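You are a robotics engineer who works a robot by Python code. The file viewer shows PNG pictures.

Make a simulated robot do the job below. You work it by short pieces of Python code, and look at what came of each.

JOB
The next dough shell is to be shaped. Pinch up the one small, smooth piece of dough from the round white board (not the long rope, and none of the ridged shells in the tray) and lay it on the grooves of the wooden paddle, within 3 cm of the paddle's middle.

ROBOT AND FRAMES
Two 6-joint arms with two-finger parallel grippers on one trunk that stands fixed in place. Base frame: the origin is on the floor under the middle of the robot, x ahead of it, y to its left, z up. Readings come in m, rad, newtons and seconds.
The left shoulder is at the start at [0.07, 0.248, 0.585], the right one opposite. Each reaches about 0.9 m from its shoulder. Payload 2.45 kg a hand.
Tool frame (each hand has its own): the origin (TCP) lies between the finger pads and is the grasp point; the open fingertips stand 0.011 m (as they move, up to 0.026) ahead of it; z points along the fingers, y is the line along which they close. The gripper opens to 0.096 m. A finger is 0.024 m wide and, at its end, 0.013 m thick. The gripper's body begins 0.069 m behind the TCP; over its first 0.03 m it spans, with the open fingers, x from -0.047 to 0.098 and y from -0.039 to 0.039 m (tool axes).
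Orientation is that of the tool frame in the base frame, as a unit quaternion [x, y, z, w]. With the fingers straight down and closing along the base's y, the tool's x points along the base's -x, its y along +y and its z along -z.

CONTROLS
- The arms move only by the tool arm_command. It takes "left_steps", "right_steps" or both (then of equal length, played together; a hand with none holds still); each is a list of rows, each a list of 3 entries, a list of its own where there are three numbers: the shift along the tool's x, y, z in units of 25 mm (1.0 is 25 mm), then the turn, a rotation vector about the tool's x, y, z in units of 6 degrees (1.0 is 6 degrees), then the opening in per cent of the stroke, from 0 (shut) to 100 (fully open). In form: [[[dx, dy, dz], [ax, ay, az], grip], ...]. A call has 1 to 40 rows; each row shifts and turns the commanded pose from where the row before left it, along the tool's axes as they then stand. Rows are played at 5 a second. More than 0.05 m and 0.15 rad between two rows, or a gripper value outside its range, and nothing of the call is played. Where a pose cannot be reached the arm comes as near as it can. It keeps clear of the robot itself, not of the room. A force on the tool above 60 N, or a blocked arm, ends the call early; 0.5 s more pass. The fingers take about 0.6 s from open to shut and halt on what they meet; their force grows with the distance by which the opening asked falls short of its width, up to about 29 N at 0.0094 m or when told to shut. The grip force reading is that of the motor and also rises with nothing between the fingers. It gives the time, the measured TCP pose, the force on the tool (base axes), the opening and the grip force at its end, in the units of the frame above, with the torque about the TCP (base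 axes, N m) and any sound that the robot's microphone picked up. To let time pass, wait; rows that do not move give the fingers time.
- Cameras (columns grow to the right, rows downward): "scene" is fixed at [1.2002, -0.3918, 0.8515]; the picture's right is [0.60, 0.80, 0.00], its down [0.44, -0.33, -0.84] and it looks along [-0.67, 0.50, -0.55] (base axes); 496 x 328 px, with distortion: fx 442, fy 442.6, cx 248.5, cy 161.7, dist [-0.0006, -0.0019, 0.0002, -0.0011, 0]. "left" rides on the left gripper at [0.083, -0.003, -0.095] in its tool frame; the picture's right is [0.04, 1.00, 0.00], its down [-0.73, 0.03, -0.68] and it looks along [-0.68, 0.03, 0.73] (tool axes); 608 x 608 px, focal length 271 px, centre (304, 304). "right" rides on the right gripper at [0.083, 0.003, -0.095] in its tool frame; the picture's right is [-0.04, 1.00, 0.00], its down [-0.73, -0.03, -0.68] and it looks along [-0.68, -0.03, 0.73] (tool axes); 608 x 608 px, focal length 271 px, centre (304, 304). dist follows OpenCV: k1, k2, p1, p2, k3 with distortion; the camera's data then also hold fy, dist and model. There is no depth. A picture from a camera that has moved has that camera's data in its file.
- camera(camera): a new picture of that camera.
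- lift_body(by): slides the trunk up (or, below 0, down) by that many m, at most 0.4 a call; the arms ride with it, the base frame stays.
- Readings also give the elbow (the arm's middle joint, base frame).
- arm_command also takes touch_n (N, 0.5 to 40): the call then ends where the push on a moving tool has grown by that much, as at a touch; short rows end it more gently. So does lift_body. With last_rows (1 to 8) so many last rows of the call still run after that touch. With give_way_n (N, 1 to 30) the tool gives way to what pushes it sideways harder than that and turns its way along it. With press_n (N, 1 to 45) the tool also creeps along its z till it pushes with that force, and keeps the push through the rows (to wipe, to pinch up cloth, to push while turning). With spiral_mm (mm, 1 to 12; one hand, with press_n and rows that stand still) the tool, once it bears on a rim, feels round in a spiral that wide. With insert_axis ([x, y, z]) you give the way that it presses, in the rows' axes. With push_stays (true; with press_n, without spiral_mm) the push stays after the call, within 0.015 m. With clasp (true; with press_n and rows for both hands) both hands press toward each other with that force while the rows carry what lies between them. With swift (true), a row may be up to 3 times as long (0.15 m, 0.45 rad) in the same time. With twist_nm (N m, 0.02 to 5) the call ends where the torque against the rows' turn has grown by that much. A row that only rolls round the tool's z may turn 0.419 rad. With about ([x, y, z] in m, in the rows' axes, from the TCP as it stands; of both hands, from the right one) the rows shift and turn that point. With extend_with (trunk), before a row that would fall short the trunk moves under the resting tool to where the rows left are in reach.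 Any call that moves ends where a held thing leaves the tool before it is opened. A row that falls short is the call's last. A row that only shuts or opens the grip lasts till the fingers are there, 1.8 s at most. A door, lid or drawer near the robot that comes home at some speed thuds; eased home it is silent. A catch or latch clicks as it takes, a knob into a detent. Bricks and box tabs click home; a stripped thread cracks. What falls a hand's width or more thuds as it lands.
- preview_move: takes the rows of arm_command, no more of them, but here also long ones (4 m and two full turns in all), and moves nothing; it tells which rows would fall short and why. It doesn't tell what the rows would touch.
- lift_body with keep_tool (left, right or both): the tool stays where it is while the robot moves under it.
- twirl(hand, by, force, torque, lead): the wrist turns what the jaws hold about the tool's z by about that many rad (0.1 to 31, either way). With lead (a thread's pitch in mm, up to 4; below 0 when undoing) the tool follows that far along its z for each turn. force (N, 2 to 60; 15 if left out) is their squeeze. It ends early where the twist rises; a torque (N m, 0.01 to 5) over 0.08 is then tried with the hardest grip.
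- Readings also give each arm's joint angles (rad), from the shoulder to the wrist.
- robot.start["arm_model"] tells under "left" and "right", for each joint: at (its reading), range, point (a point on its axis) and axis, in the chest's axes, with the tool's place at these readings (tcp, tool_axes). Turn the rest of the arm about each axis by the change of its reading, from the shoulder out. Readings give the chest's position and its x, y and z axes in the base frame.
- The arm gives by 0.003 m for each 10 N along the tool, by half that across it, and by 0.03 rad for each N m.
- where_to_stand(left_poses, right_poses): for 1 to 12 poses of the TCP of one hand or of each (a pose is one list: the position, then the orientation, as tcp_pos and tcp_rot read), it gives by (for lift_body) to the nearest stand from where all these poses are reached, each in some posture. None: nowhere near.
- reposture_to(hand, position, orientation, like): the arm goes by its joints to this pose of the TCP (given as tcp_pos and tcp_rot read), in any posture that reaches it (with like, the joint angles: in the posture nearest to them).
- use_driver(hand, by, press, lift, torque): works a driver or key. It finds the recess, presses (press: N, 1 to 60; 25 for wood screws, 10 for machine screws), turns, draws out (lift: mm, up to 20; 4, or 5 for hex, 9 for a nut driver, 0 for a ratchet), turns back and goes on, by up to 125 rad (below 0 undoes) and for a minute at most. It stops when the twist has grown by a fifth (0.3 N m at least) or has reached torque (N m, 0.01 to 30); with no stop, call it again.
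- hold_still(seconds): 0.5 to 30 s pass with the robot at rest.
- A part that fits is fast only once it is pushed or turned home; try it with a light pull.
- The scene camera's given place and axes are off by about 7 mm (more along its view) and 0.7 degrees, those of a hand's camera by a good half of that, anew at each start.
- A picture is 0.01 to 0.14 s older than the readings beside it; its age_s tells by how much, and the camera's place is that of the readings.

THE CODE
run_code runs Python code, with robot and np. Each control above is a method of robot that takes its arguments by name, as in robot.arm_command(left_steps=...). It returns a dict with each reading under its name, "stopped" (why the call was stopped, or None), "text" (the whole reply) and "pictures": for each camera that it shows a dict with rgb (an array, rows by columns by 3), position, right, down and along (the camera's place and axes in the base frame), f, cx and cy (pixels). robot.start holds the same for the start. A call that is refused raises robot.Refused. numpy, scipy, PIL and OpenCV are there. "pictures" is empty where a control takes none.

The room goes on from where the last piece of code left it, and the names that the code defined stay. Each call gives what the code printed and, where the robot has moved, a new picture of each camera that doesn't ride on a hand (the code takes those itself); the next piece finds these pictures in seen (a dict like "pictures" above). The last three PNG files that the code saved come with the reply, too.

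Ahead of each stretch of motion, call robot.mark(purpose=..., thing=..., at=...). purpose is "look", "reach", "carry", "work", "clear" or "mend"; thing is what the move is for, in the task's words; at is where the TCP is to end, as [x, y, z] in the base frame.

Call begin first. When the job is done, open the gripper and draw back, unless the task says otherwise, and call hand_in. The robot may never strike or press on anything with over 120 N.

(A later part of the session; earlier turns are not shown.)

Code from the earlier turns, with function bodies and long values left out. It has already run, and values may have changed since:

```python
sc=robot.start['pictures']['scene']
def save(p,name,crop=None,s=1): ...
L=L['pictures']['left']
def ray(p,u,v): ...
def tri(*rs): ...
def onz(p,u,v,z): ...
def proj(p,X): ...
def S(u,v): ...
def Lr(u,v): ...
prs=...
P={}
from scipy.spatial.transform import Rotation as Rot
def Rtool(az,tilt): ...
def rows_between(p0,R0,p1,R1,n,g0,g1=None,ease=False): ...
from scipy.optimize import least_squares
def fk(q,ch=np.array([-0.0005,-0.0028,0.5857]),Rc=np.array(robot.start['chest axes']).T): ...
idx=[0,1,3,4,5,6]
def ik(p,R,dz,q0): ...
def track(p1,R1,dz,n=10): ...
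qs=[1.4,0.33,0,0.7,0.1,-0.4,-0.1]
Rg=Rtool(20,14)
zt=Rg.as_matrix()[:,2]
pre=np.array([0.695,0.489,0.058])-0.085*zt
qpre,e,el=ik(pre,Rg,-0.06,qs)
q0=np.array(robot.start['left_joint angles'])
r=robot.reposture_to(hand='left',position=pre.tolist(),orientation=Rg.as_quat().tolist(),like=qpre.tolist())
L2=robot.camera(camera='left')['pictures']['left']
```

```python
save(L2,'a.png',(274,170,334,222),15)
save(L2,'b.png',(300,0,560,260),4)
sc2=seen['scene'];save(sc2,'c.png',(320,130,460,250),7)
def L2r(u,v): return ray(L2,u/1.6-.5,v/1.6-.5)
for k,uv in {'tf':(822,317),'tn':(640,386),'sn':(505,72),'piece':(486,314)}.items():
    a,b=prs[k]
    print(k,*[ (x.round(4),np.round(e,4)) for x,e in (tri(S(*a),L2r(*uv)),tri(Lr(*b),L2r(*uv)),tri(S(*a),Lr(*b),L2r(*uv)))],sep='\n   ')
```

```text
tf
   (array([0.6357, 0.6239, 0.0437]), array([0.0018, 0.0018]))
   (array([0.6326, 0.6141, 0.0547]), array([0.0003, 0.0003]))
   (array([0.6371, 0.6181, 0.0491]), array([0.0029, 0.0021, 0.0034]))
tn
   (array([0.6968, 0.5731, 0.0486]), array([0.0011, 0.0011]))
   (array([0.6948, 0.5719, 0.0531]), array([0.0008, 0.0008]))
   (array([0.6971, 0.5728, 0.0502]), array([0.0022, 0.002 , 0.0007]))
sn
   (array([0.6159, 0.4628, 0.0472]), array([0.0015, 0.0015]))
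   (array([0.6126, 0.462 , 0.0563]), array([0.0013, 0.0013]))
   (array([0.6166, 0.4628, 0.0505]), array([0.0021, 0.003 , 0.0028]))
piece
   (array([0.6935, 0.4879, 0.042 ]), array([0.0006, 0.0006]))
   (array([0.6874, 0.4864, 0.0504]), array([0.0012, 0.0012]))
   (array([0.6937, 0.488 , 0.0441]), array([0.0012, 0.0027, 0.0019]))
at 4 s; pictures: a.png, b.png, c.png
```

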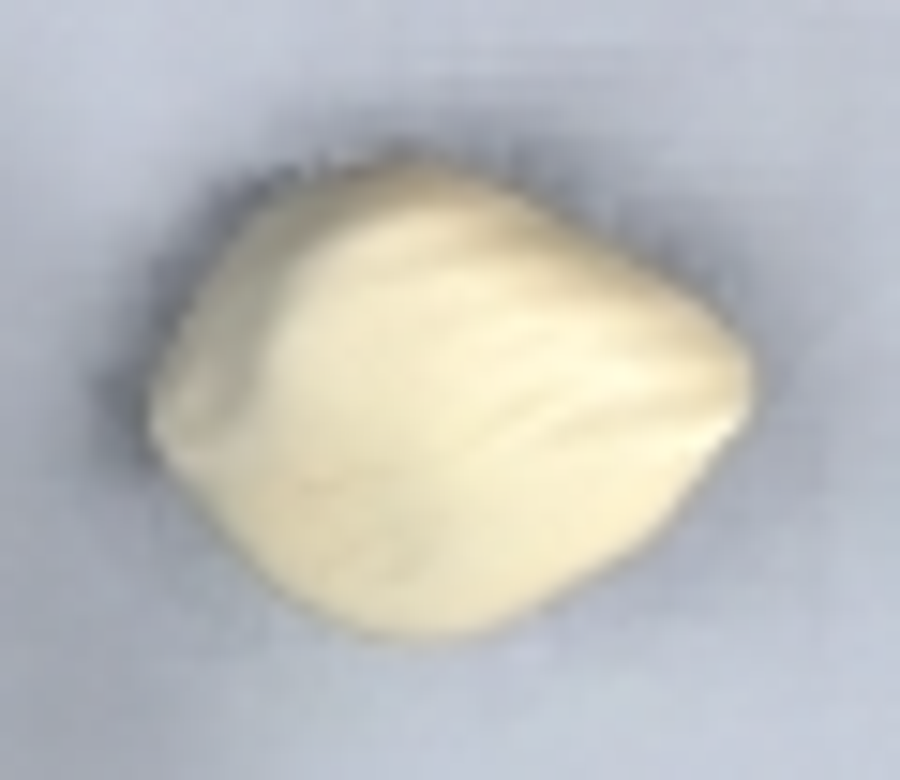

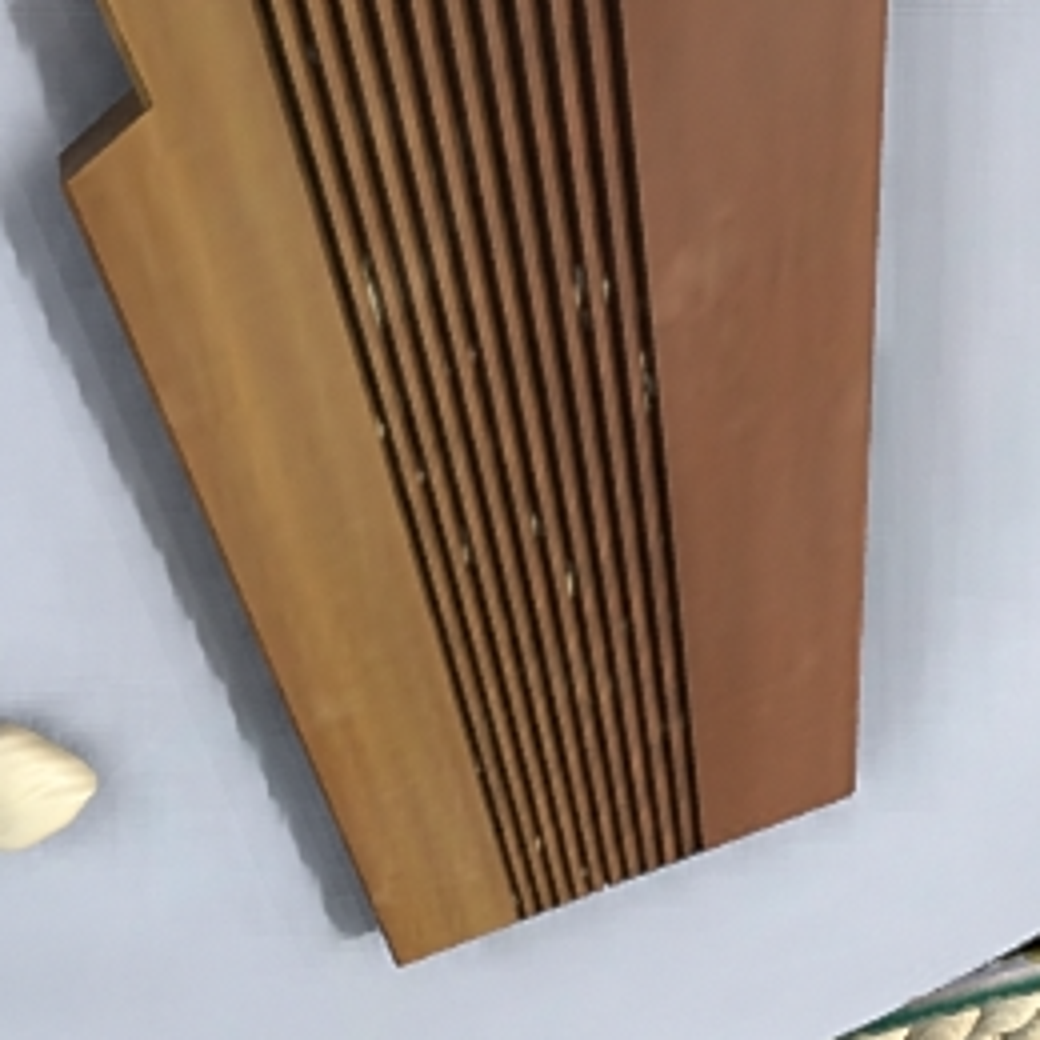

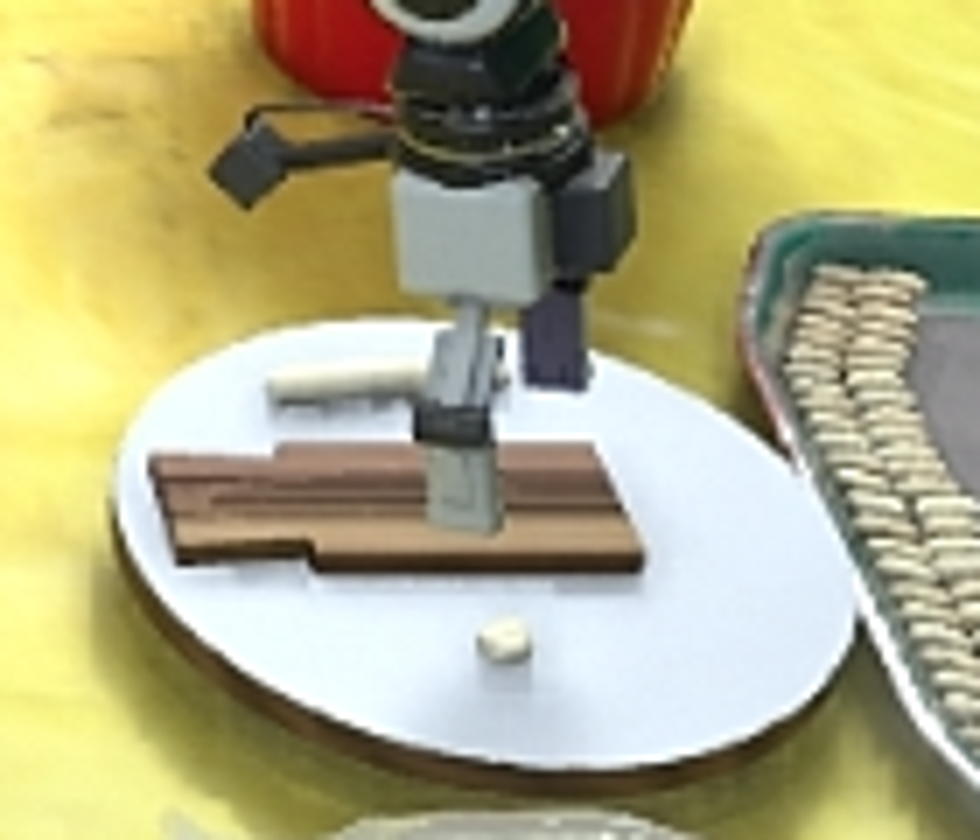

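```python
for z in (0.042,0.048):
    C={k:onz(L2,274+u/15-.5,170+v/15-.5,z) for k,(u,v) in dict(l=(155,420),t=(410,160),r=(750,385),b=(430,645),l2=(300,595),r2=(650,535)).items()}
    print(z,{k:v[:2].round(4) for k,v in C.items()})
    for a,b in (('t','r'),('l','b'),('l','l2'),('l','t'),('b','r')):
        d=C[b]-C[a];print('  ',a,b,round(np.linalg.norm(d),4),round(np.degrees(np.arctan2(d[1],d[0])),1))
for az in (-25,-15,50,58,66):
    for t in (14,17,20,23):
        R=Rtool(az,t);out=[]
        for p in ([0.688,0.486,0.064],[0.688,0.486,0.11],[0.612,0.518,0.076],[0.612,0.518,0.15]):
            q,e,el=ik(np.array(p),R,-0.06,qs);out.append(f"{q[[3,4,5,6]].round(2)} {e:.3f}")
        print(az,t,' | '.join(out))
save(sc2,'c.png',(370,180,415,232),20)
save(L2,'a.png',(140,240,480,390),3)
```

```text
0.042 {'l': array([0.6997, 0.4749]), 't': array([0.6824, 0.4813]), 'r': array([0.6871, 0.5007]), 'b': array([0.7069, 0.4921]), 'l2': array([0.7065, 0.4849]), 'r2': array([0.6966, 0.4997])}
   t r 0.0199 76.6
   l b 0.0186 67.4
   l l2 0.0121 55.7
   l t 0.0185 159.5
   b r 0.0216 156.5
0.048 {'l': array([0.6956, 0.4738]), 't': array([0.6789, 0.48  ]), 'r': array([0.6833, 0.4987]), 'b': array([0.7025, 0.4904]), 'l2': array([0.7021, 0.4834]), 'r2': array([0.6925, 0.4978])}
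   t r 0.0192 76.6
   l b 0.018 67.4
   l l2 0.0117 55.7
   l t 0.0178 159.5
   b r 0.0209 156.5
-25 14 [ 0.51  0.36 -0.76 -1.08] 0.000 | [ 0.73  0.29 -0.7  -1.07] 0.000 | [ 1.05  0.36 -0.48 -1.3 ] 0.000 | [ 1.21  0.1  -0.48 -1.11] 0.000
-25 17 [ 0.59  0.45 -0.69 -1.17] 0.000 | [ 0.79  0.37 -0.64 -1.16] 0.000 | [ 1.07  0.49 -0.45 -1.44] 0.000 | [ 1.24  0.19 -0.44 -1.22] 0.000
-25 20 [ 0.66  0.54 -0.64 -1.27] 0.000 | [ 0.83  0.46 -0.6  -1.26] 0.000 | [ 1.1   0.63 -0.43 -1.59] 0.000 | [ 1.26  0.31 -0.41 -1.35] 0.000
-25 23 [ 0.71  0.66 -0.6  -1.39] 0.000 | [ 0.87  0.58 -0.56 -1.38] 0.000 | [ 1.12  0.79 -0.43 -1.75] 0.000 | [ 1.28  0.45 -0.38 -1.5 ] 0.000
-15 14 [ 0.6   0.32 -0.67 -0.89] 0.000 | [ 0.79  0.24 -0.63 -0.87] 0.000 | [ 1.09  0.33 -0.41 -1.1 ] 0.000 | [ 1.25  0.03 -0.42 -0.88] 0.000
-15 17 [ 0.68  0.41 -0.59 -0.98] 0.000 | [ 0.85  0.32 -0.56 -0.95] 0.000 | [ 1.12  0.47 -0.37 -1.26] 0.000 | [ 1.28  0.12 -0.36 -0.98] 0.000
-15 20 [ 0.75  0.52 -0.53 -1.1 ] 0.000 | [ 0.91  0.43 -0.49 -1.07] 0.000 | [ 1.16  0.66 -0.33 -1.45] 0.000 | [ 1.31  0.25 -0.31 -1.13] 0.000
-15 23 [ 0.8   0.65 -0.48 -1.24] 0.000 | [ 0.95  0.56 -0.44 -1.2 ] 0.000 | [ 1.18  0.87 -0.32 -1.67] 0.000 | [ 1.34  0.43 -0.27 -1.32] 0.000
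50 14 [ 0.64 -0.16 -0.62  0.69] 0.000 | [ 0.82 -0.25 -0.59  0.73] 0.000 | [ 1.14 -0.46 -0.33  0.84] 0.000 | [ 1.3  -0.65 -0.39  0.97] 0.000
50 17 [ 0.73 -0.27 -0.53  0.78] 0.000 | [ 0.89 -0.36 -0.51  0.83] 0.000 | [ 1.19 -0.68 -0.27  1.06] 0.000 | [ 1.34 -0.85 -0.35  1.17] 0.000
50 20 [ 0.79 -0.39 -0.45  0.9 ] 0.000 | [ 0.94 -0.49 -0.44  0.97] 0.000 | [ 1.23 -0.98 -0.23  1.36] 0.000 | [ 1.38 -1.09 -0.32  1.41] 0.000
50 23 [ 0.85 -0.56 -0.39  1.07] 0.000 | [ 0.99 -0.66 -0.39  1.14] 0.000 | [ 1.26 -1.34 -0.22  1.73] 0.000 | [ 1.42 -1.36 -0.31  1.68] 0.000
58 14 [ 0.59 -0.19 -0.67  0.85] 0.000 | [ 0.79 -0.28 -0.64  0.9 ] 0.000 | [ 1.12 -0.49 -0.37  1.02] 0.000 | [ 1.28 -0.66 -0.43  1.13] 0.000
58 17 [ 0.68 -0.3  -0.59  0.95] 0.000 | [ 0.85 -0.38 -0.57  1.  ] 0.000 | [ 1.16 -0.69 -0.32  1.22] 0.000 | [ 1.32 -0.84 -0.39  1.31] 0.000
58 20 [ 0.74 -0.42 -0.52  1.07] 0.000 | [ 0.9  -0.51 -0.51  1.13] 0.000 | [ 1.2  -0.94 -0.29  1.47] 0.000 | [ 1.35 -1.04 -0.37  1.51] 0.000
58 23 [ 0.79 -0.57 -0.47  1.21] 0.000 | [ 0.95 -0.66 -0.47  1.27] 0.000 | [ 1.23 -1.21 -0.29  1.75] 0.000 | [ 1.39 -1.26 -0.36  1.74] 0.000
66 14 [ 0.53 -0.2  -0.74  1.  ] 0.000 | [ 0.74 -0.29 -0.69  1.05] 0.000 | [ 1.09 -0.5  -0.42  1.17] 0.000 | [ 1.25 -0.66 -0.47  1.27] 0.000
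66 17 [ 0.61 -0.31 -0.67  1.1 ] 0.000 | [ 0.8  -0.39 -0.64  1.15] 0.000 | [ 1.13 -0.68 -0.38  1.35] 0.000 | [ 1.29 -0.81 -0.44  1.43] 0.000
66 20 [ 0.67 -0.42 -0.61  1.21] 0.000 | [ 0.84 -0.51 -0.59  1.26] 0.000 | [ 1.17 -0.88 -0.36  1.56] 0.000 | [ 1.32 -0.98 -0.43  1.6 ] 0.000
66 23 [ 0.72 -0.55 -0.57  1.33] 0.000 | [ 0.88 -0.63 -0.55  1.39] 0.000 | [ 1.19 -1.09 -0.35  1.77] 0.000 | [ 1.35 -1.16 -0.42  1.78] 0.000
at 4 s; pictures: c.png, a.png
```

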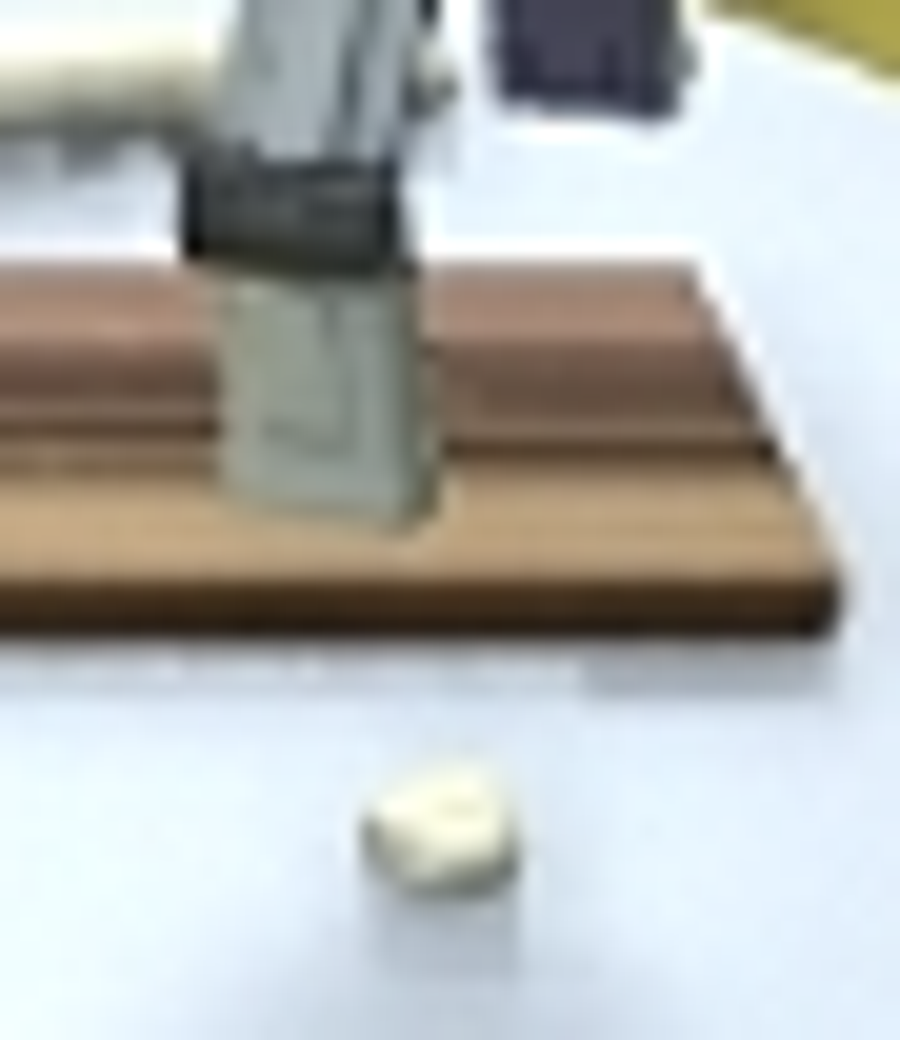

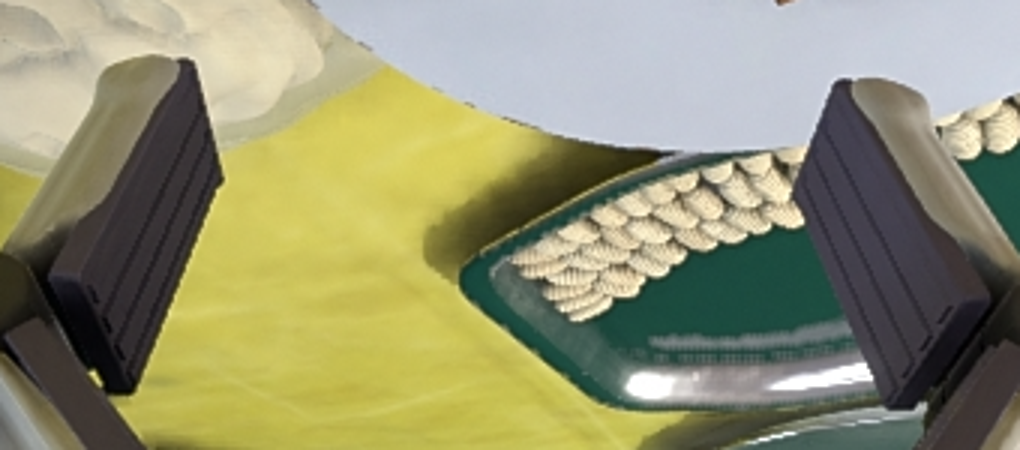

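```python
def pose(r): return np.array(r['left_tcp_pos']),Rot.from_quat(r['left_tcp_rot'])
def camR(p): return np.c_[p['right'],p['down'],p['along']]
def adj(p,d):
    R=camR(p);q=dict(p);q['position']=np.array(p['position'])+R@d[:3]
    R2=R@Rot.from_rotvec(d[3:]).as_matrix();q['right'],q['down'],q['along']=R2.T
    return q
T2=pose(r)
Z=lambda o,s:(lambda u,v:np.array([o[0]+u/s-.5,o[1]+v/s-.5]))
zS=Z((320,150),6);zL=Z((300,280),6);zB=Z((300,0),4);zF=Z((140,240),3);zC=Z((370,180),20);zP=Z((274,170),15)
obs=[]
for k,(a,b) in prs.items():
    obs+= [('S',k,zS(*a),0.6),('L1',k,zL(*b),0.6)]
obs+=[('L2','tf',zB(856,792),.6),('L2','tn',zB(400,967),.6),('L2','sn',zB(66,183),.6),('L2','piece',zP(440,395),1.5)]
fobs=[('L2',[.011,-.048,.011],zF(190,60),1.5),('L2',[-.011,-.048,.011],zF(222,180),1.5),('L2',[.011,.048,.011],zF(838,82),1.5),('L2',[-.011,.048,.011],zF(795,192),1.5),
('S',[.012,.048,.011],zC(500,103),.6),('S',[-.012,.048,.011],zC(678,118),.6),('S',[.012,-.060,.011],zC(222,497),.8),('S',[-.012,-.060,.011],zC(400,530),.8)]
for c,X,uv,s in fobs:
    print(c,X,(proj({'L2':L2,'S':sc}[c],T2[0]+T2[1].apply(X))-uv).round(1))
names=list(prs);views={'L1':L,'L2':L2}
def BA():
    def unpack(x):
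        cams={'S':adj(sc,x[:6])}
        for i,(k,v) in enumerate(views.items()): cams[k]=adj(v,x[6:12]+x[12+6*i:18+6*i])
        n=12+6*len(views)
        return cams,dict(zip(names,x[n:].reshape(-1,3))),n
    def f(x):
        cams,pts,n=unpack(x)
        res=list(x[:6]/[.004,.004,.007,.007,.007,.007])+list(x[6:12]/([.0025]*3+[.005]*3))+list(x[12:n]/np.tile([.0005]*3+[.002]*3,len(views)))
        for c,k,uv,s in obs: res+=list((proj(cams[c],pts[k])-uv)/s)
        for c,X,uv,s in fobs: res+=list((proj(cams[c],T2[0]+T2[1].apply(X))-uv)/s)
        zs=np.array([pts[k][2] for k in ('hf','hn','tf','tn','sf','sn')]);res+=list((zs-zs.mean())/.0005)
        return np.array(res)
    x0=np.r_[np.zeros(12+6*len(views)),np.concatenate([P[k] for k in names])]
    s=least_squares(f,x0,x_scale=0.01);cov=np.linalg.inv(s.jac.T@s.jac)
    cams,pts,n=unpack(s.x);print('cost',s.cost,'scene',s.x[:6].round(4),'hand',s.x[6:12].round(4))
    sd=np.sqrt(np.diag(cov))[n:].reshape(-1,3)
    for k,d in zip(names,sd):print(k,pts[k].round(4),d.round(4))
    return cams,pts,s.x
cams,pts,xs=BA()
```

```text
L2 [0.011, -0.048, 0.011] [-1.2 -4.3]
L2 [-0.011, -0.048, 0.011] [-2.6 -7.9]
L2 [0.011, 0.048, 0.011] [-11.6  -5.1]
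L2 [-0.011, 0.048, 0.011] [-9.7 -6.6]
S [0.012, 0.048, 0.011] [-2.1 -0.6]
S [-0.012, 0.048, 0.011] [-2.3 -0.3]
S [0.012, -0.06, 0.011] [-1.3  0.4]
S [-0.012, -0.06, 0.011] [-1.1  0.1]
cost 18.394033443371388 scene [-0.0006  0.0006 -0.0059  0.0013 -0.0045 -0.0008] hand [-0.0025 -0.0029  0.0049 -0.0011 -0.0022  0.0009]
hf [0.5243 0.4556 0.049 ] [0.0014 0.0012 0.0012]
hn [0.577  0.4187 0.0494] [0.0016 0.0012 0.0012]
tf [0.6361 0.6119 0.0495] [0.0008 0.0014 0.0012]
tn [0.6967 0.5676 0.0496] [0.001  0.0011 0.0012]
sf [0.5517 0.503  0.049 ] [0.0014 0.0013 0.0012]
sn [0.6166 0.4596 0.0496] [0.0007 0.0006 0.0012]
piece [0.6913 0.4835 0.0448] [0.0013 0.001  0.0016]
at 4 s; pictures: none, as the robot has not moved
```

```python
Rg=Rtool(66,15);zt=Rg.as_matrix()[:,2]
pc=pts['piece'];mid=pc-0.056*zt
pa,Ra=pose(r)
rows=rows_between(pa,Ra,mid,Rg,9,100,44,ease=True)
print(mid,max(np.linalg.norm(x[1]) for x in rows)*6)
pv=robot.preview_move(left_steps=rows);print(pv['text'])
if 'every row' in pv['text']:
    robot.mark(purpose='reach',thing='small smooth piece of dough',at=(pc-0.023*zt).tolist())
    r=robot.arm_command(left_steps=rows);print(r['text'])
    L3=robot.camera(camera='left')['pictures']['left'];save(L3,'l.png',None,1.6);save(L3,'a.png',(230,150,390,310),6)
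    T3=pose(r)
```

```text
[0.68544919 0.47025898 0.09893542] 7.637372511341639
every row is in reach
time: 7.0
left_tcp_pos: [0.6859, 0.4711, 0.098]
left_tcp_rot: [-0.541, 0.831, 0.071, 0.107]
left_contact_force: [-0.3, 0.9, 0.7]
left_moment: [0.04, 0.01, -0.02]
left_opening: 0.0423
left_grip_force: 0.1
left_joint angles: [1.557, 0.286, 0.0, 0.756, -0.312, -0.658, 1.103]
left_elbow: [0.4288, 0.3533, 0.4931]
right_tcp_pos: [0.6778, -0.249, 0.5483]
right_tcp_rot: [0.0, 1.0, 0.001, 0.001]
right_contact_force: [-0.1, -0.1, 0.3]
right_moment: [-0.01, 0.03, 0.0]
right_opening: 0.0961
right_grip_force: 0.0
right_joint angles: [2.325, -0.003, 0.0, 0.874, 0.0, -1.45, 0.003]
right_elbow: [0.3643, -0.2456, 0.7627]
left joints allow a turn about the tool's z of: [4.014, -1.92]
trunk travel left (down, up): [-0.009, 0.831]
chest position: [-0.001, -0.0031, 0.5261]
chest axes: [[1.0, 0.0, 0.0002], [0.0, 1.0, 0.0043], [-0.0002, -0.0043, 1.0]]
at 7 s; pictures: scene, l.png, a.png
```

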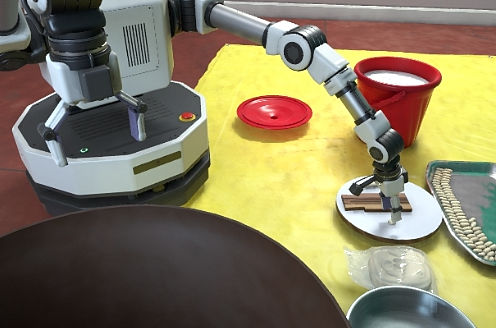

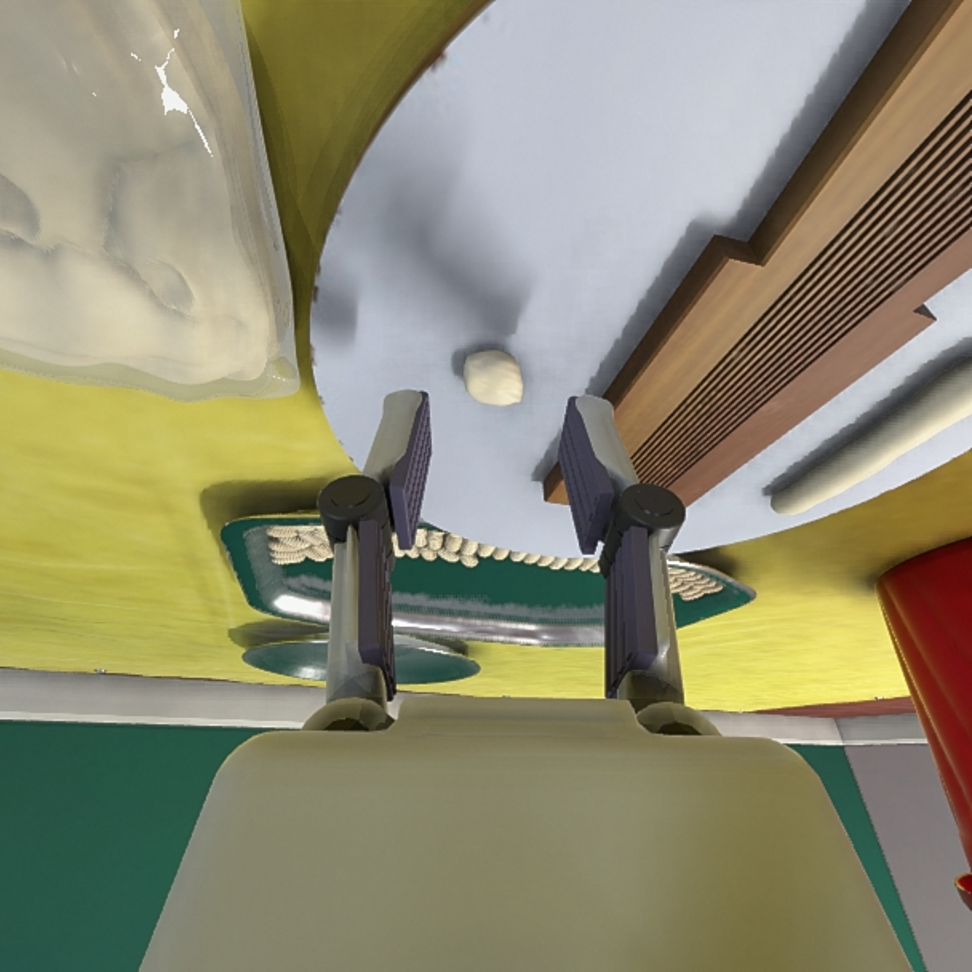

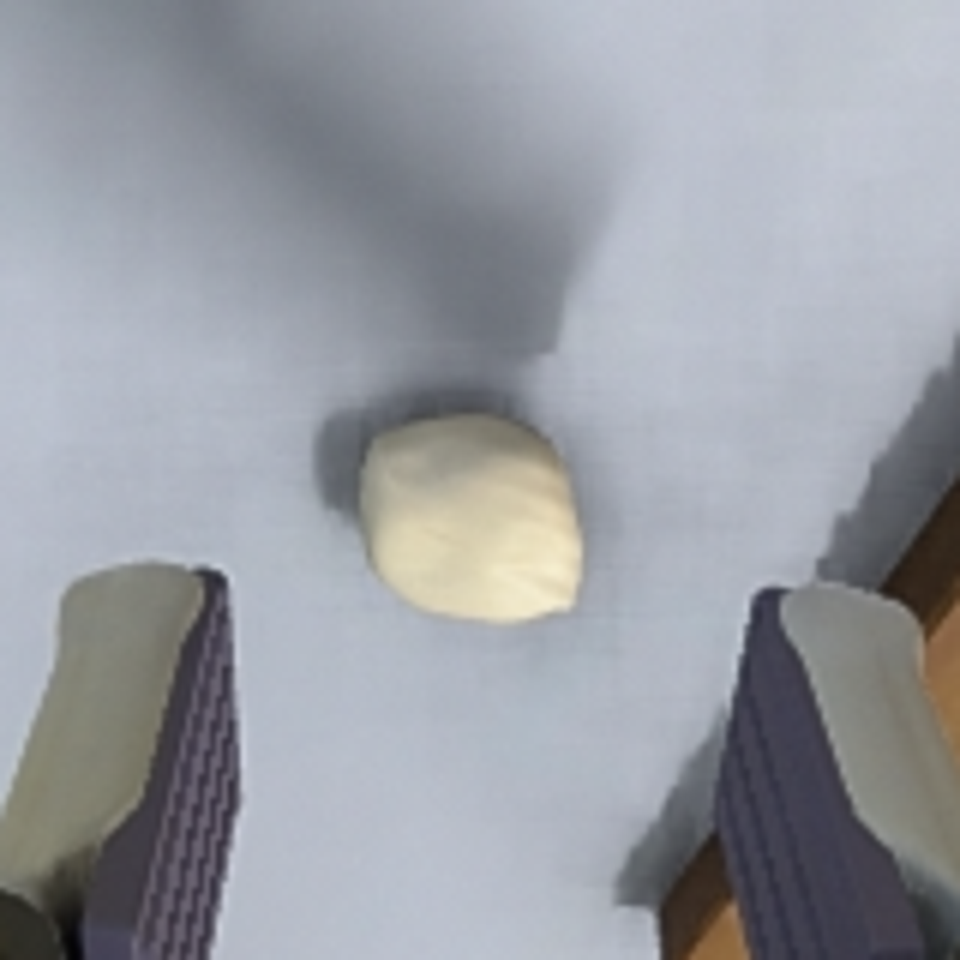

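```python
save(L3,'a.png',(420,120,608,240),5)
save(L3,'b.png',(320,270,480,340),6)
sc3=seen['scene'];save(sc3,'c.png',(370,185,420,237),18)
c3=adj(L3,xs[6:12])
for k in pts: print(k,((proj(c3,pts[k])+.5)*1.6).round(1))
```

```text
hf [1245.3   69.7]
hn [1000.4  -50.3]
tf [669.8 520.1]
tn [543.4 502.1]
sf [952.8 312.3]
sn [724.5 258.8]
piece [496.1 381.7]
at 7 s; pictures: a.png, b.png, c.png
```

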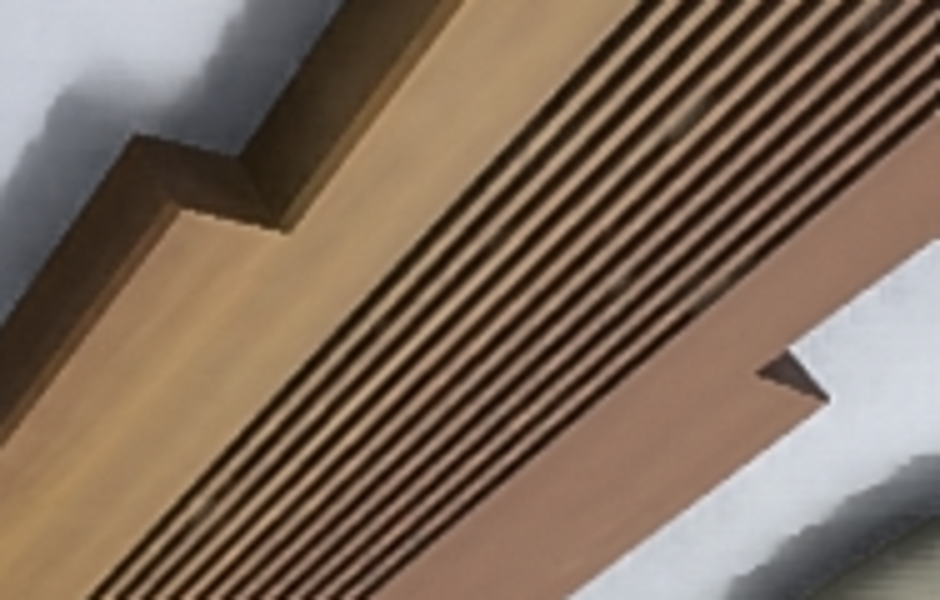

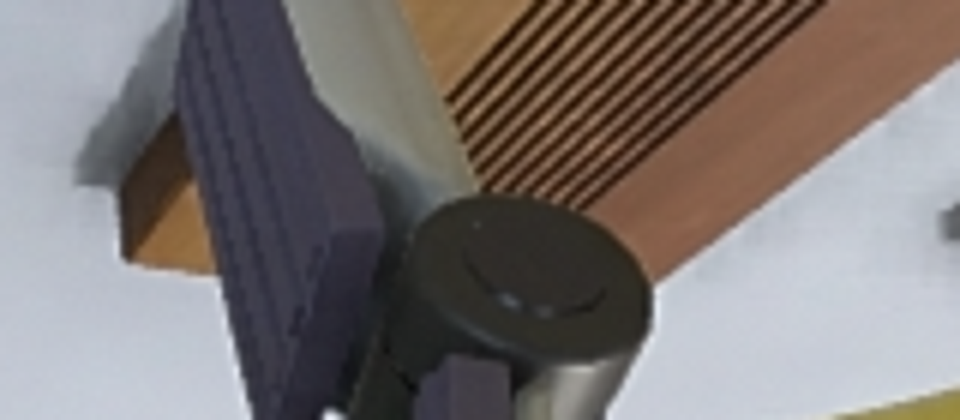

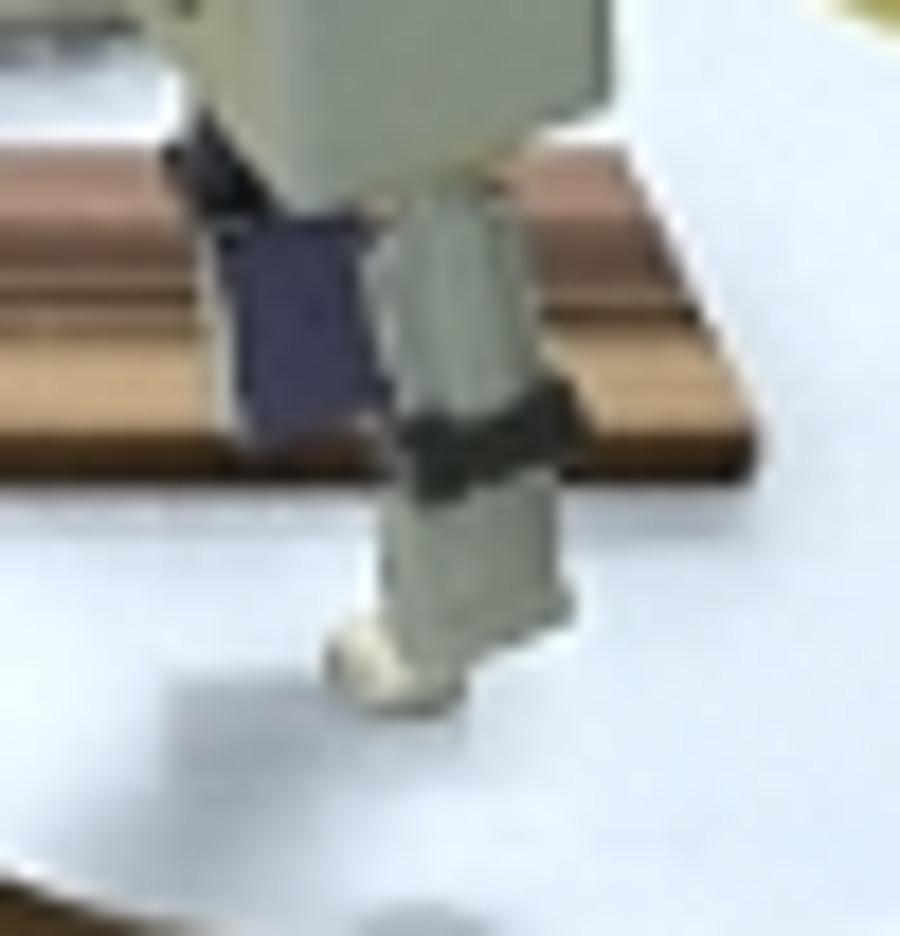

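```python
zA=Z((420,120),5);zD=Z((320,270),6);zE=Z((230,150),6)
obs=[o for o in obs if not(o[1]=='sf' and o[0]=='L1')]
obs+=[('L3','sn',zA(180,208),.6),('L3','snb',zA(137,135),.6),('L3','si',zA(288,233),.6),('L3','sf',zA(830,400),.6),('L3','tn',zD(130,262),.6),('L3','piece',zE(472,518),1.2),
('L2','si',zB(152,105),.6),('L2','snb',zB(58,158),.6)]
P['si']=P['sn']+[-.005,.004,0];P['snb']=P['sn']-[0,0,.01];names=list(P);views['L3']=L3
fobs=[(c,X,uv,(3 if c=='L2' else s)) for c,X,uv,s in fobs]
cams,pts,xs=BA()
for c,k,uv,s in obs: print(c,k,(proj(cams[c],pts[k])-uv).round(1),end='; ')
print()
c3=cams['L3']
print('piece in tool',T3[1].inv().apply(pts['piece']-T3[0]).round(4))
def intool(uv,axis,val):
    o,d=ray(c3,*uv);o=T3[1].inv().apply(o-T3[0]);d=T3[1].inv().apply(d);return (o+d*(val-o[axis])/d[axis]).round(4)
for nm,uv,x in (('Ln',zE(222,572),.011),('Lf',zE(241,800),-.011),('Rn',zE(757,592),.011),('Rf',zE(715,815),-.011)): print(nm,intool(uv,0,x))
for uv in ((362,490),(583,560),(470,414),(500,623)): 
    X=onz(c3,*zE(*uv),pts['piece'][2]);print(uv,T3[1].inv().apply(X-T3[0]).round(4))
print('bottom of sn by plumb',tri(ray(c3,*zA(137,135)),(pts['sn'],np.array([0,0,1.]))))
```

```text
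cost 15.235490714474548 scene [-0.0004  0.0009 -0.0049  0.0019 -0.0045  0.0002] hand [-0.0026 -0.0028  0.0038 -0.0009 -0.0038 -0.0005]
hf [0.5237 0.4549 0.0498] [0.0015 0.0012 0.0012]
hn [0.5765 0.418  0.0503] [0.0016 0.0012 0.0012]
tf [0.6352 0.611  0.0503] [0.0009 0.0013 0.0011]
tn [0.6955 0.5667 0.0505] [0.0008 0.0011 0.0011]
sf [0.5557 0.503  0.0503] [0.0014 0.0013 0.0012]
sn [0.6157 0.459  0.0505] [0.0008 0.0007 0.0011]
piece [0.6921 0.4828 0.044 ] [0.0009 0.0011 0.0015]
si [0.6068 0.4648 0.0506] [0.0008 0.0007 0.0012]
snb [0.6164 0.4584 0.0395] [0.0008 0.0007 0.0013]
S hf [-1.  -0.8]; L1 hf [0.2 0.9]; S hn [ 0.  -0.1]; L1 hn [-0.  0.]; S tf [-0.2 -0.3]; L1 tf [0.7 0.2]; S tn [0.4 0.2]; L1 tn [-0.3  0. ]; S sf [0.1 0. ]; S sn [ 0.5 -0. ]; L1 sn [-0.2 -0.4]; S piece [0.2 0.3]; L1 piece [-0.5 -0.4]; L2 tf [-0.3 -0.2]; L2 tn [ 0.3 -0.3]; L2 sn [0.1 0. ]; L2 piece [-0.4  0.9]; L3 sn [-0.  -0.1]; L3 snb [-0.1  0.1]; L3 si [ 0. -0.]; L3 sf [ 0. -0.]; L3 tn [-0.3 -0. ]; L3 piece [0.8 0.6]; L2 si [0. 0.]; L2 snb [-0.1 -0.1]; 
piece in tool [ 0.001  -0.0011  0.0556]
Ln [ 0.011  -0.023   0.0274]
Lf [-0.011  -0.0222  0.0249]
Rn [0.011  0.0216 0.0274]
Rf [-0.011   0.0211  0.025 ]
(362, 490) [ 0.0045 -0.0126  0.0547]
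(583, 560) [-0.0036  0.0101  0.0568]
(470, 414) [ 0.014  -0.0024  0.0522]
(500, 623) [-0.013   0.0022  0.0593]
bottom of sn by plumb (array([0.61585937, 0.45904727, 0.03830162]), [np.float64(0.00019163499960515816), np.float64(0.000191634999605011)])
at 7 s; pictures: none, as the robot has not moved
```

```python
rows=[]
for dz,g in ((.006,42),(.008,40),(.007,38),(.005,36),(.003,36)):
    f=dz/.029
    rows.append([[-0.002*f/.025,-0.0006*f/.025,dz/.025],[0,0,0],g])
rows+=[[[0,0,.001/.025],[0,0,0],36]]*7
print(robot.preview_move(left_steps=rows)['text'])
r=robot.arm_command(left_steps=rows,touch_n=2.5);print(r['text'])
L4=robot.camera(camera='left')['pictures']['left'];save(L4,'a.png',(230,190,390,350),6)
T4=pose(r)
```

```text
every row is in reach
time: 9.4
left_tcp_pos: [0.6906, 0.4795, 0.0713]
left_tcp_rot: [-0.541, 0.831, 0.073, 0.107]
left_contact_force: [-0.1, -0.3, -0.3]
left_moment: [0.01, 0.0, -0.01]
left_opening: 0.0342
left_grip_force: 0.1
left_joint angles: [1.424, 0.283, 0.0, 0.557, -0.237, -0.723, 1.044]
left_elbow: [0.4228, 0.3556, 0.4453]
right_tcp_pos: [0.6778, -0.2489, 0.5483]
right_tcp_rot: [0.0, 1.0, 0.001, 0.001]
right_contact_force: [-0.2, 0.3, -0.1]
right_moment: [0.01, -0.04, 0.02]
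right_opening: 0.0961
right_grip_force: 0.1
right_joint angles: [2.325, -0.003, 0.0, 0.873, 0.0, -1.45, 0.003]
right_elbow: [0.3643, -0.2456, 0.7627]
left joints allow a turn about the tool's z of: [4.014, -1.92]
trunk travel left (down, up): [-0.011, 0.829]
chest position: [-0.001, -0.0031, 0.5261]
chest axes: [[1.0, 0.0, 0.0002], [0.0, 1.0, 0.0043], [-0.0002, -0.0043, 1.0]]
stopped in row 9 (left hand): the force on the tool changed by as much as was asked; the commanded pose now lies on the row's line, as far along as the tool got
at 10 s; pictures: scene, a.png
```

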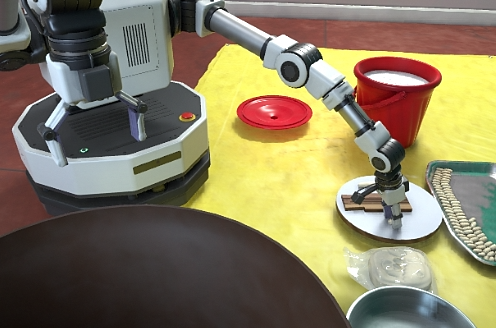

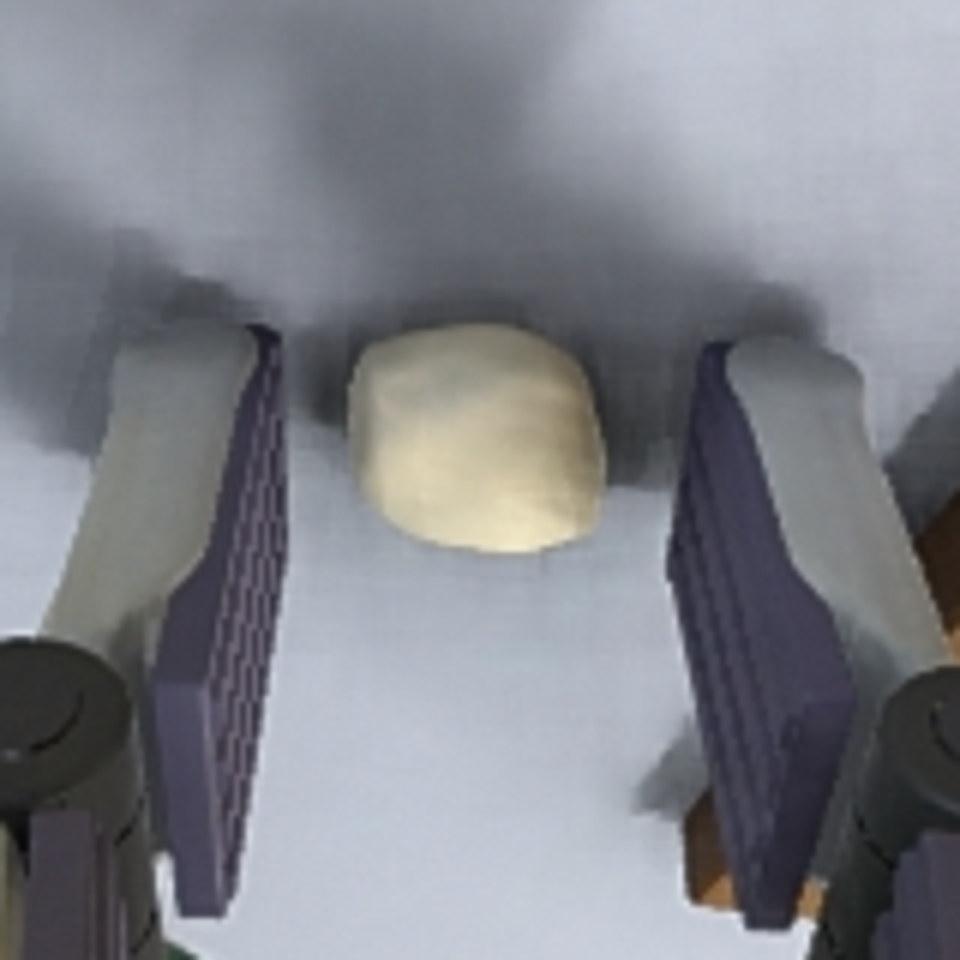

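```python
zG=Z((230,190),6)
obs+=[('L4','piece',zG(478,438),1.2),('L4','tn',zG(695,905),.7)]
views['L4']=L4
cams,pts,xs=BA()
print('piece in tool',T4[1].inv().apply(pts['piece']-T4[0]).round(4))
c3=cams['L4'];T3_=T3;T3=T4
for nm,uv,x in (('Ln',zG(275,328),.011),('Lf',zG(289,560),-.011),('Rn',zG(705,347),.011),('Rf',zG(668,572),-.011)):
    X=intool(uv,0,x);print(nm,X,(T4[0]+T4[1].apply(X)).round(4))
for uv in ((349,420),(606,480)): 
    X=onz(c3,*zG(*uv),pts['piece'][2]);print(uv,T4[1].inv().apply(X-T4[0]).round(4))
sc4=seen['scene'];save(sc4,'c.png',(372,198,412,238),22)
save(L4,'l.png',None,1.6)
```

```text
cost 17.63507461645422 scene [-0.0001  0.0012 -0.0047  0.0025 -0.0047  0.0008] hand [-0.0029 -0.0029  0.0038 -0.0008 -0.0029  0.0006]
hf [0.5233 0.4547 0.0503] [0.0014 0.0012 0.0011]
hn [0.5761 0.4179 0.0507] [0.0016 0.0012 0.0011]
tf [0.6349 0.6106 0.0508] [0.0008 0.0013 0.0011]
tn [0.6949 0.5663 0.0512] [0.0007 0.001  0.0011]
sf [0.5556 0.5029 0.0508] [0.0013 0.0013 0.0012]
sn [0.6155 0.4589 0.0509] [0.0008 0.0007 0.0011]
piece [0.6916 0.4827 0.0444] [0.0008 0.0011 0.0014]
si [0.6067 0.4647 0.051 ] [0.0008 0.0007 0.0011]
snb [0.6162 0.4583 0.0399] [0.0008 0.0007 0.0012]
piece in tool [0.0037 0.0002 0.0269]
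Ln [ 0.011  -0.0172  0.0314] [0.7051 0.4703 0.038 ]
Lf [-0.011  -0.0163  0.0278] [0.7126 0.4892 0.0472]
Rn [0.011  0.0192 0.0309] [0.6718 0.4849 0.0387]
Rf [-0.011   0.0187  0.0278] [0.6806 0.5034 0.0474]
(349, 420) [ 0.0054 -0.0107  0.0264]
(606, 480) [-0.0012  0.0119  0.0282]
at 10 s; pictures: c.png, l.png
```

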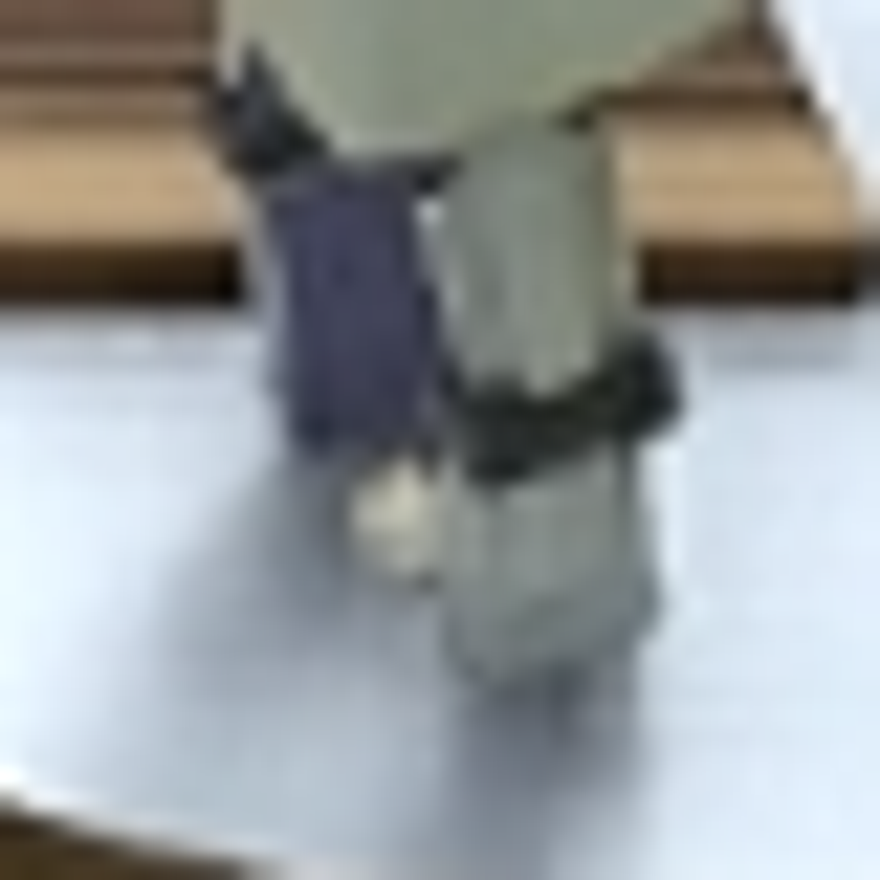

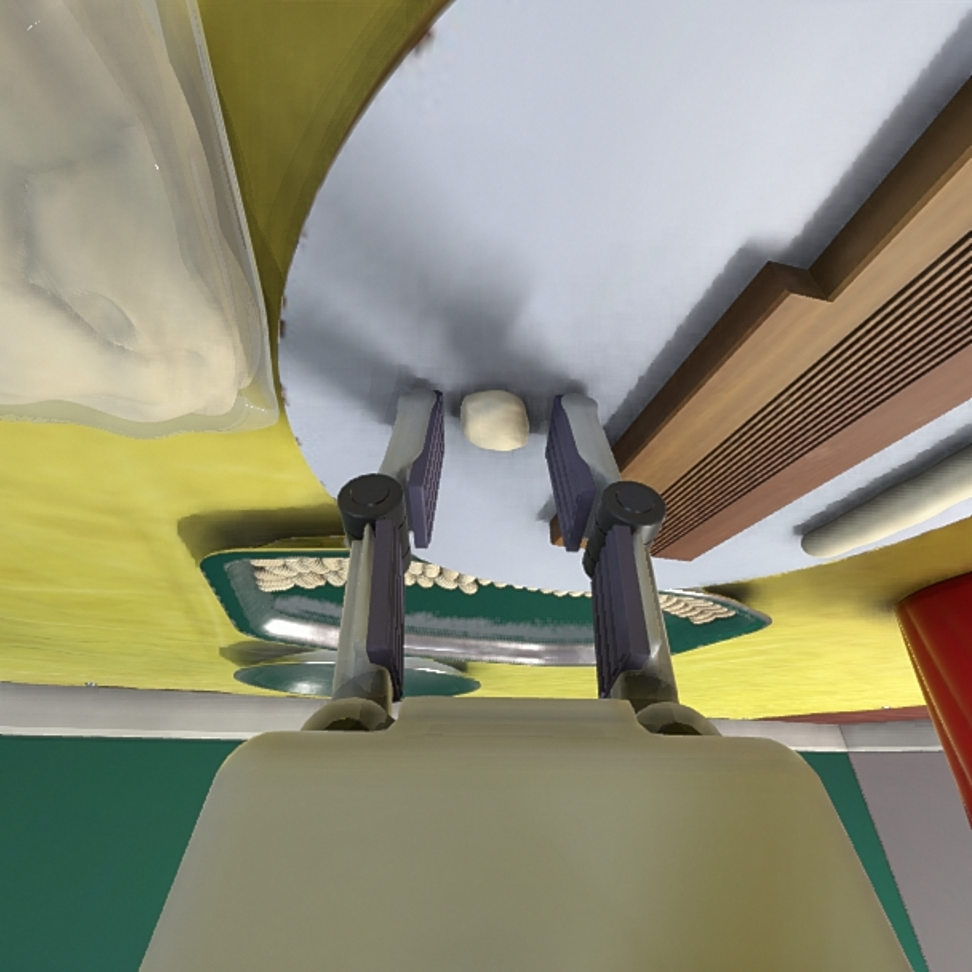

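```python
z3=[0,0,0]
r=robot.arm_command(left_steps=[[z3,z3,29],[z3,z3,24],[z3,z3,20],[z3,z3,20]]);print(r['text'])
L5=robot.camera(camera='left')['pictures']['left'];save(L5,'a.png',(230,190,390,350),6)
```

```text
time: 12.3
left_tcp_pos: [0.6909, 0.4797, 0.0714]
left_tcp_rot: [-0.541, 0.83, 0.071, 0.11]
left_contact_force: [0.1, -0.6, 2.2]
left_mean force: [-0.02, 0.27, 1.53]
left_moment: [-0.02, -0.06, 0.02]
left_opening: 0.0194
left_grip_force: 0.1
left_joint angles: [1.428, 0.283, 0.0, 0.564, -0.243, -0.714, 1.049]
left_elbow: [0.4251, 0.3535, 0.4419]
right_tcp_pos: [0.6777, -0.249, 0.5483]
right_tcp_rot: [0.0, 1.0, 0.001, 0.001]
right_contact_force: [-0.1, 0.3, -0.2]
right_mean force: [0.06, 0.02, -0.12]
right_moment: [0.01, 0.0, -0.02]
right_opening: 0.0961
right_grip_force: 0.0
right_joint angles: [2.325, -0.003, 0.0, 0.874, 0.0, -1.45, 0.003]
right_elbow: [0.3643, -0.2456, 0.7627]
left joints allow a turn about the tool's z of: [4.014, -1.92]
trunk travel left (down, up): [-0.011, 0.829]
chest position: [-0.0011, -0.0031, 0.5261]
chest axes: [[1.0, 0.0, 0.0003], [0.0, 1.0, 0.0044], [-0.0003, -0.0044, 1.0]]
at 12 s; pictures: scene, a.png
```

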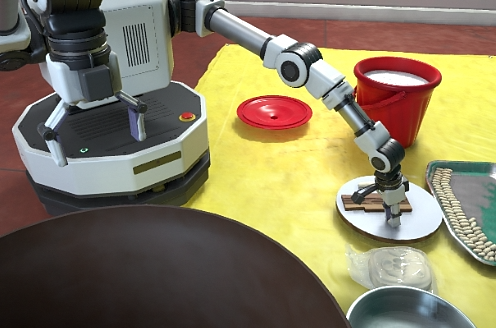

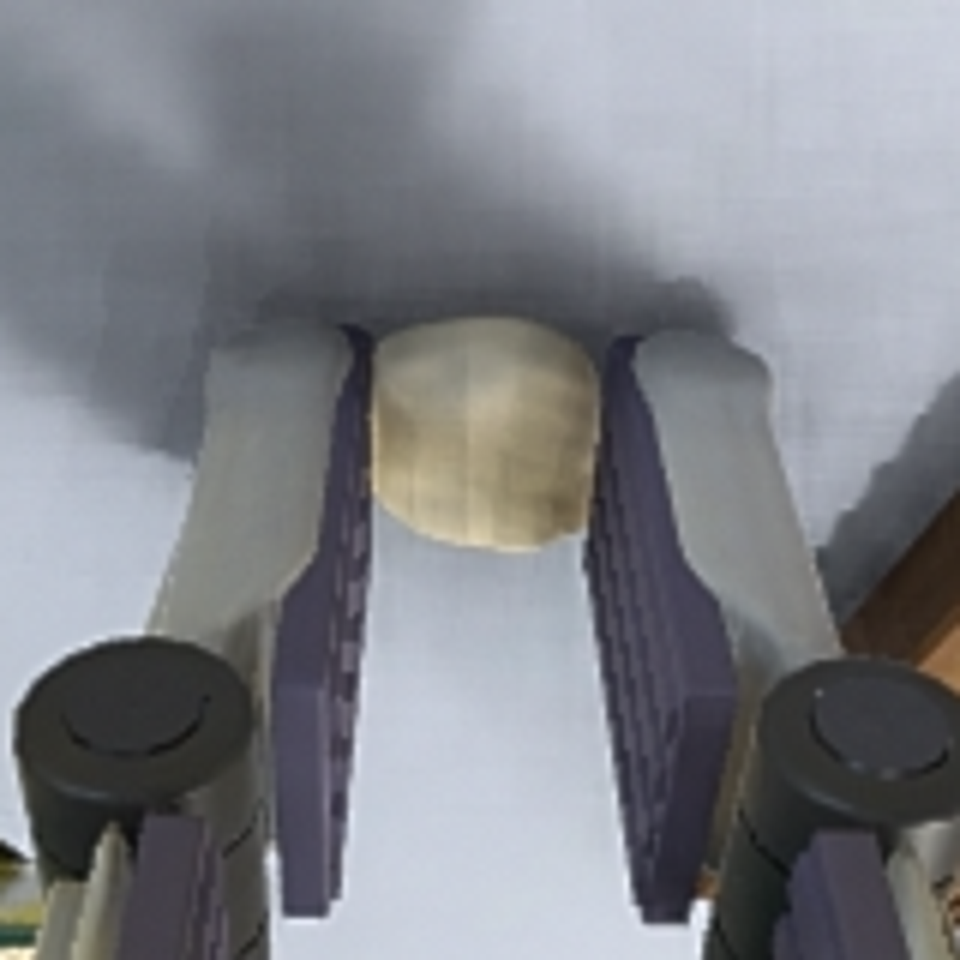

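```python
r=robot.arm_command(left_steps=[[z3,z3,16.3],[z3,z3,16.3]]);print(r['text'])
L5=robot.camera(camera='left')['pictures']['left'];save(L5,'a.png',(230,190,390,350),6)
```

```text
time: 13.1
left_tcp_pos: [0.6905, 0.4794, 0.0713]
left_tcp_rot: [-0.541, 0.831, 0.07, 0.107]
left_contact_force: [-0.8, -0.3, 1.0]
left_mean force: [-0.35, -0.44, 1.93]
left_moment: [-0.04, 0.02, 0.03]
left_opening: 0.0147
left_grip_force: 0.0
left_joint angles: [1.422, 0.284, 0.0, 0.553, -0.229, -0.728, 1.037]
left_elbow: [0.4219, 0.3533, 0.444]
right_tcp_pos: [0.6777, -0.2491, 0.5484]
right_tcp_rot: [0.0, 1.0, 0.001, 0.001]
right_contact_force: [-0.2, 0.4, -0.7]
right_mean force: [0.1, 0.17, 0.35]
right_moment: [0.02, -0.01, -0.01]
right_opening: 0.0961
right_grip_force: 0.1
right_joint angles: [2.325, -0.003, 0.0, 0.874, 0.0, -1.45, 0.003]
right_elbow: [0.3643, -0.2456, 0.7627]
left joints allow a turn about the tool's z of: [4.014, -1.92]
trunk travel left (down, up): [-0.011, 0.829]
chest position: [-0.0011, -0.0031, 0.5261]
chest axes: [[1.0, 0.0, 0.0004], [0.0, 1.0, 0.0044], [-0.0004, -0.0044, 1.0]]
at 13 s; pictures: scene, a.png
```

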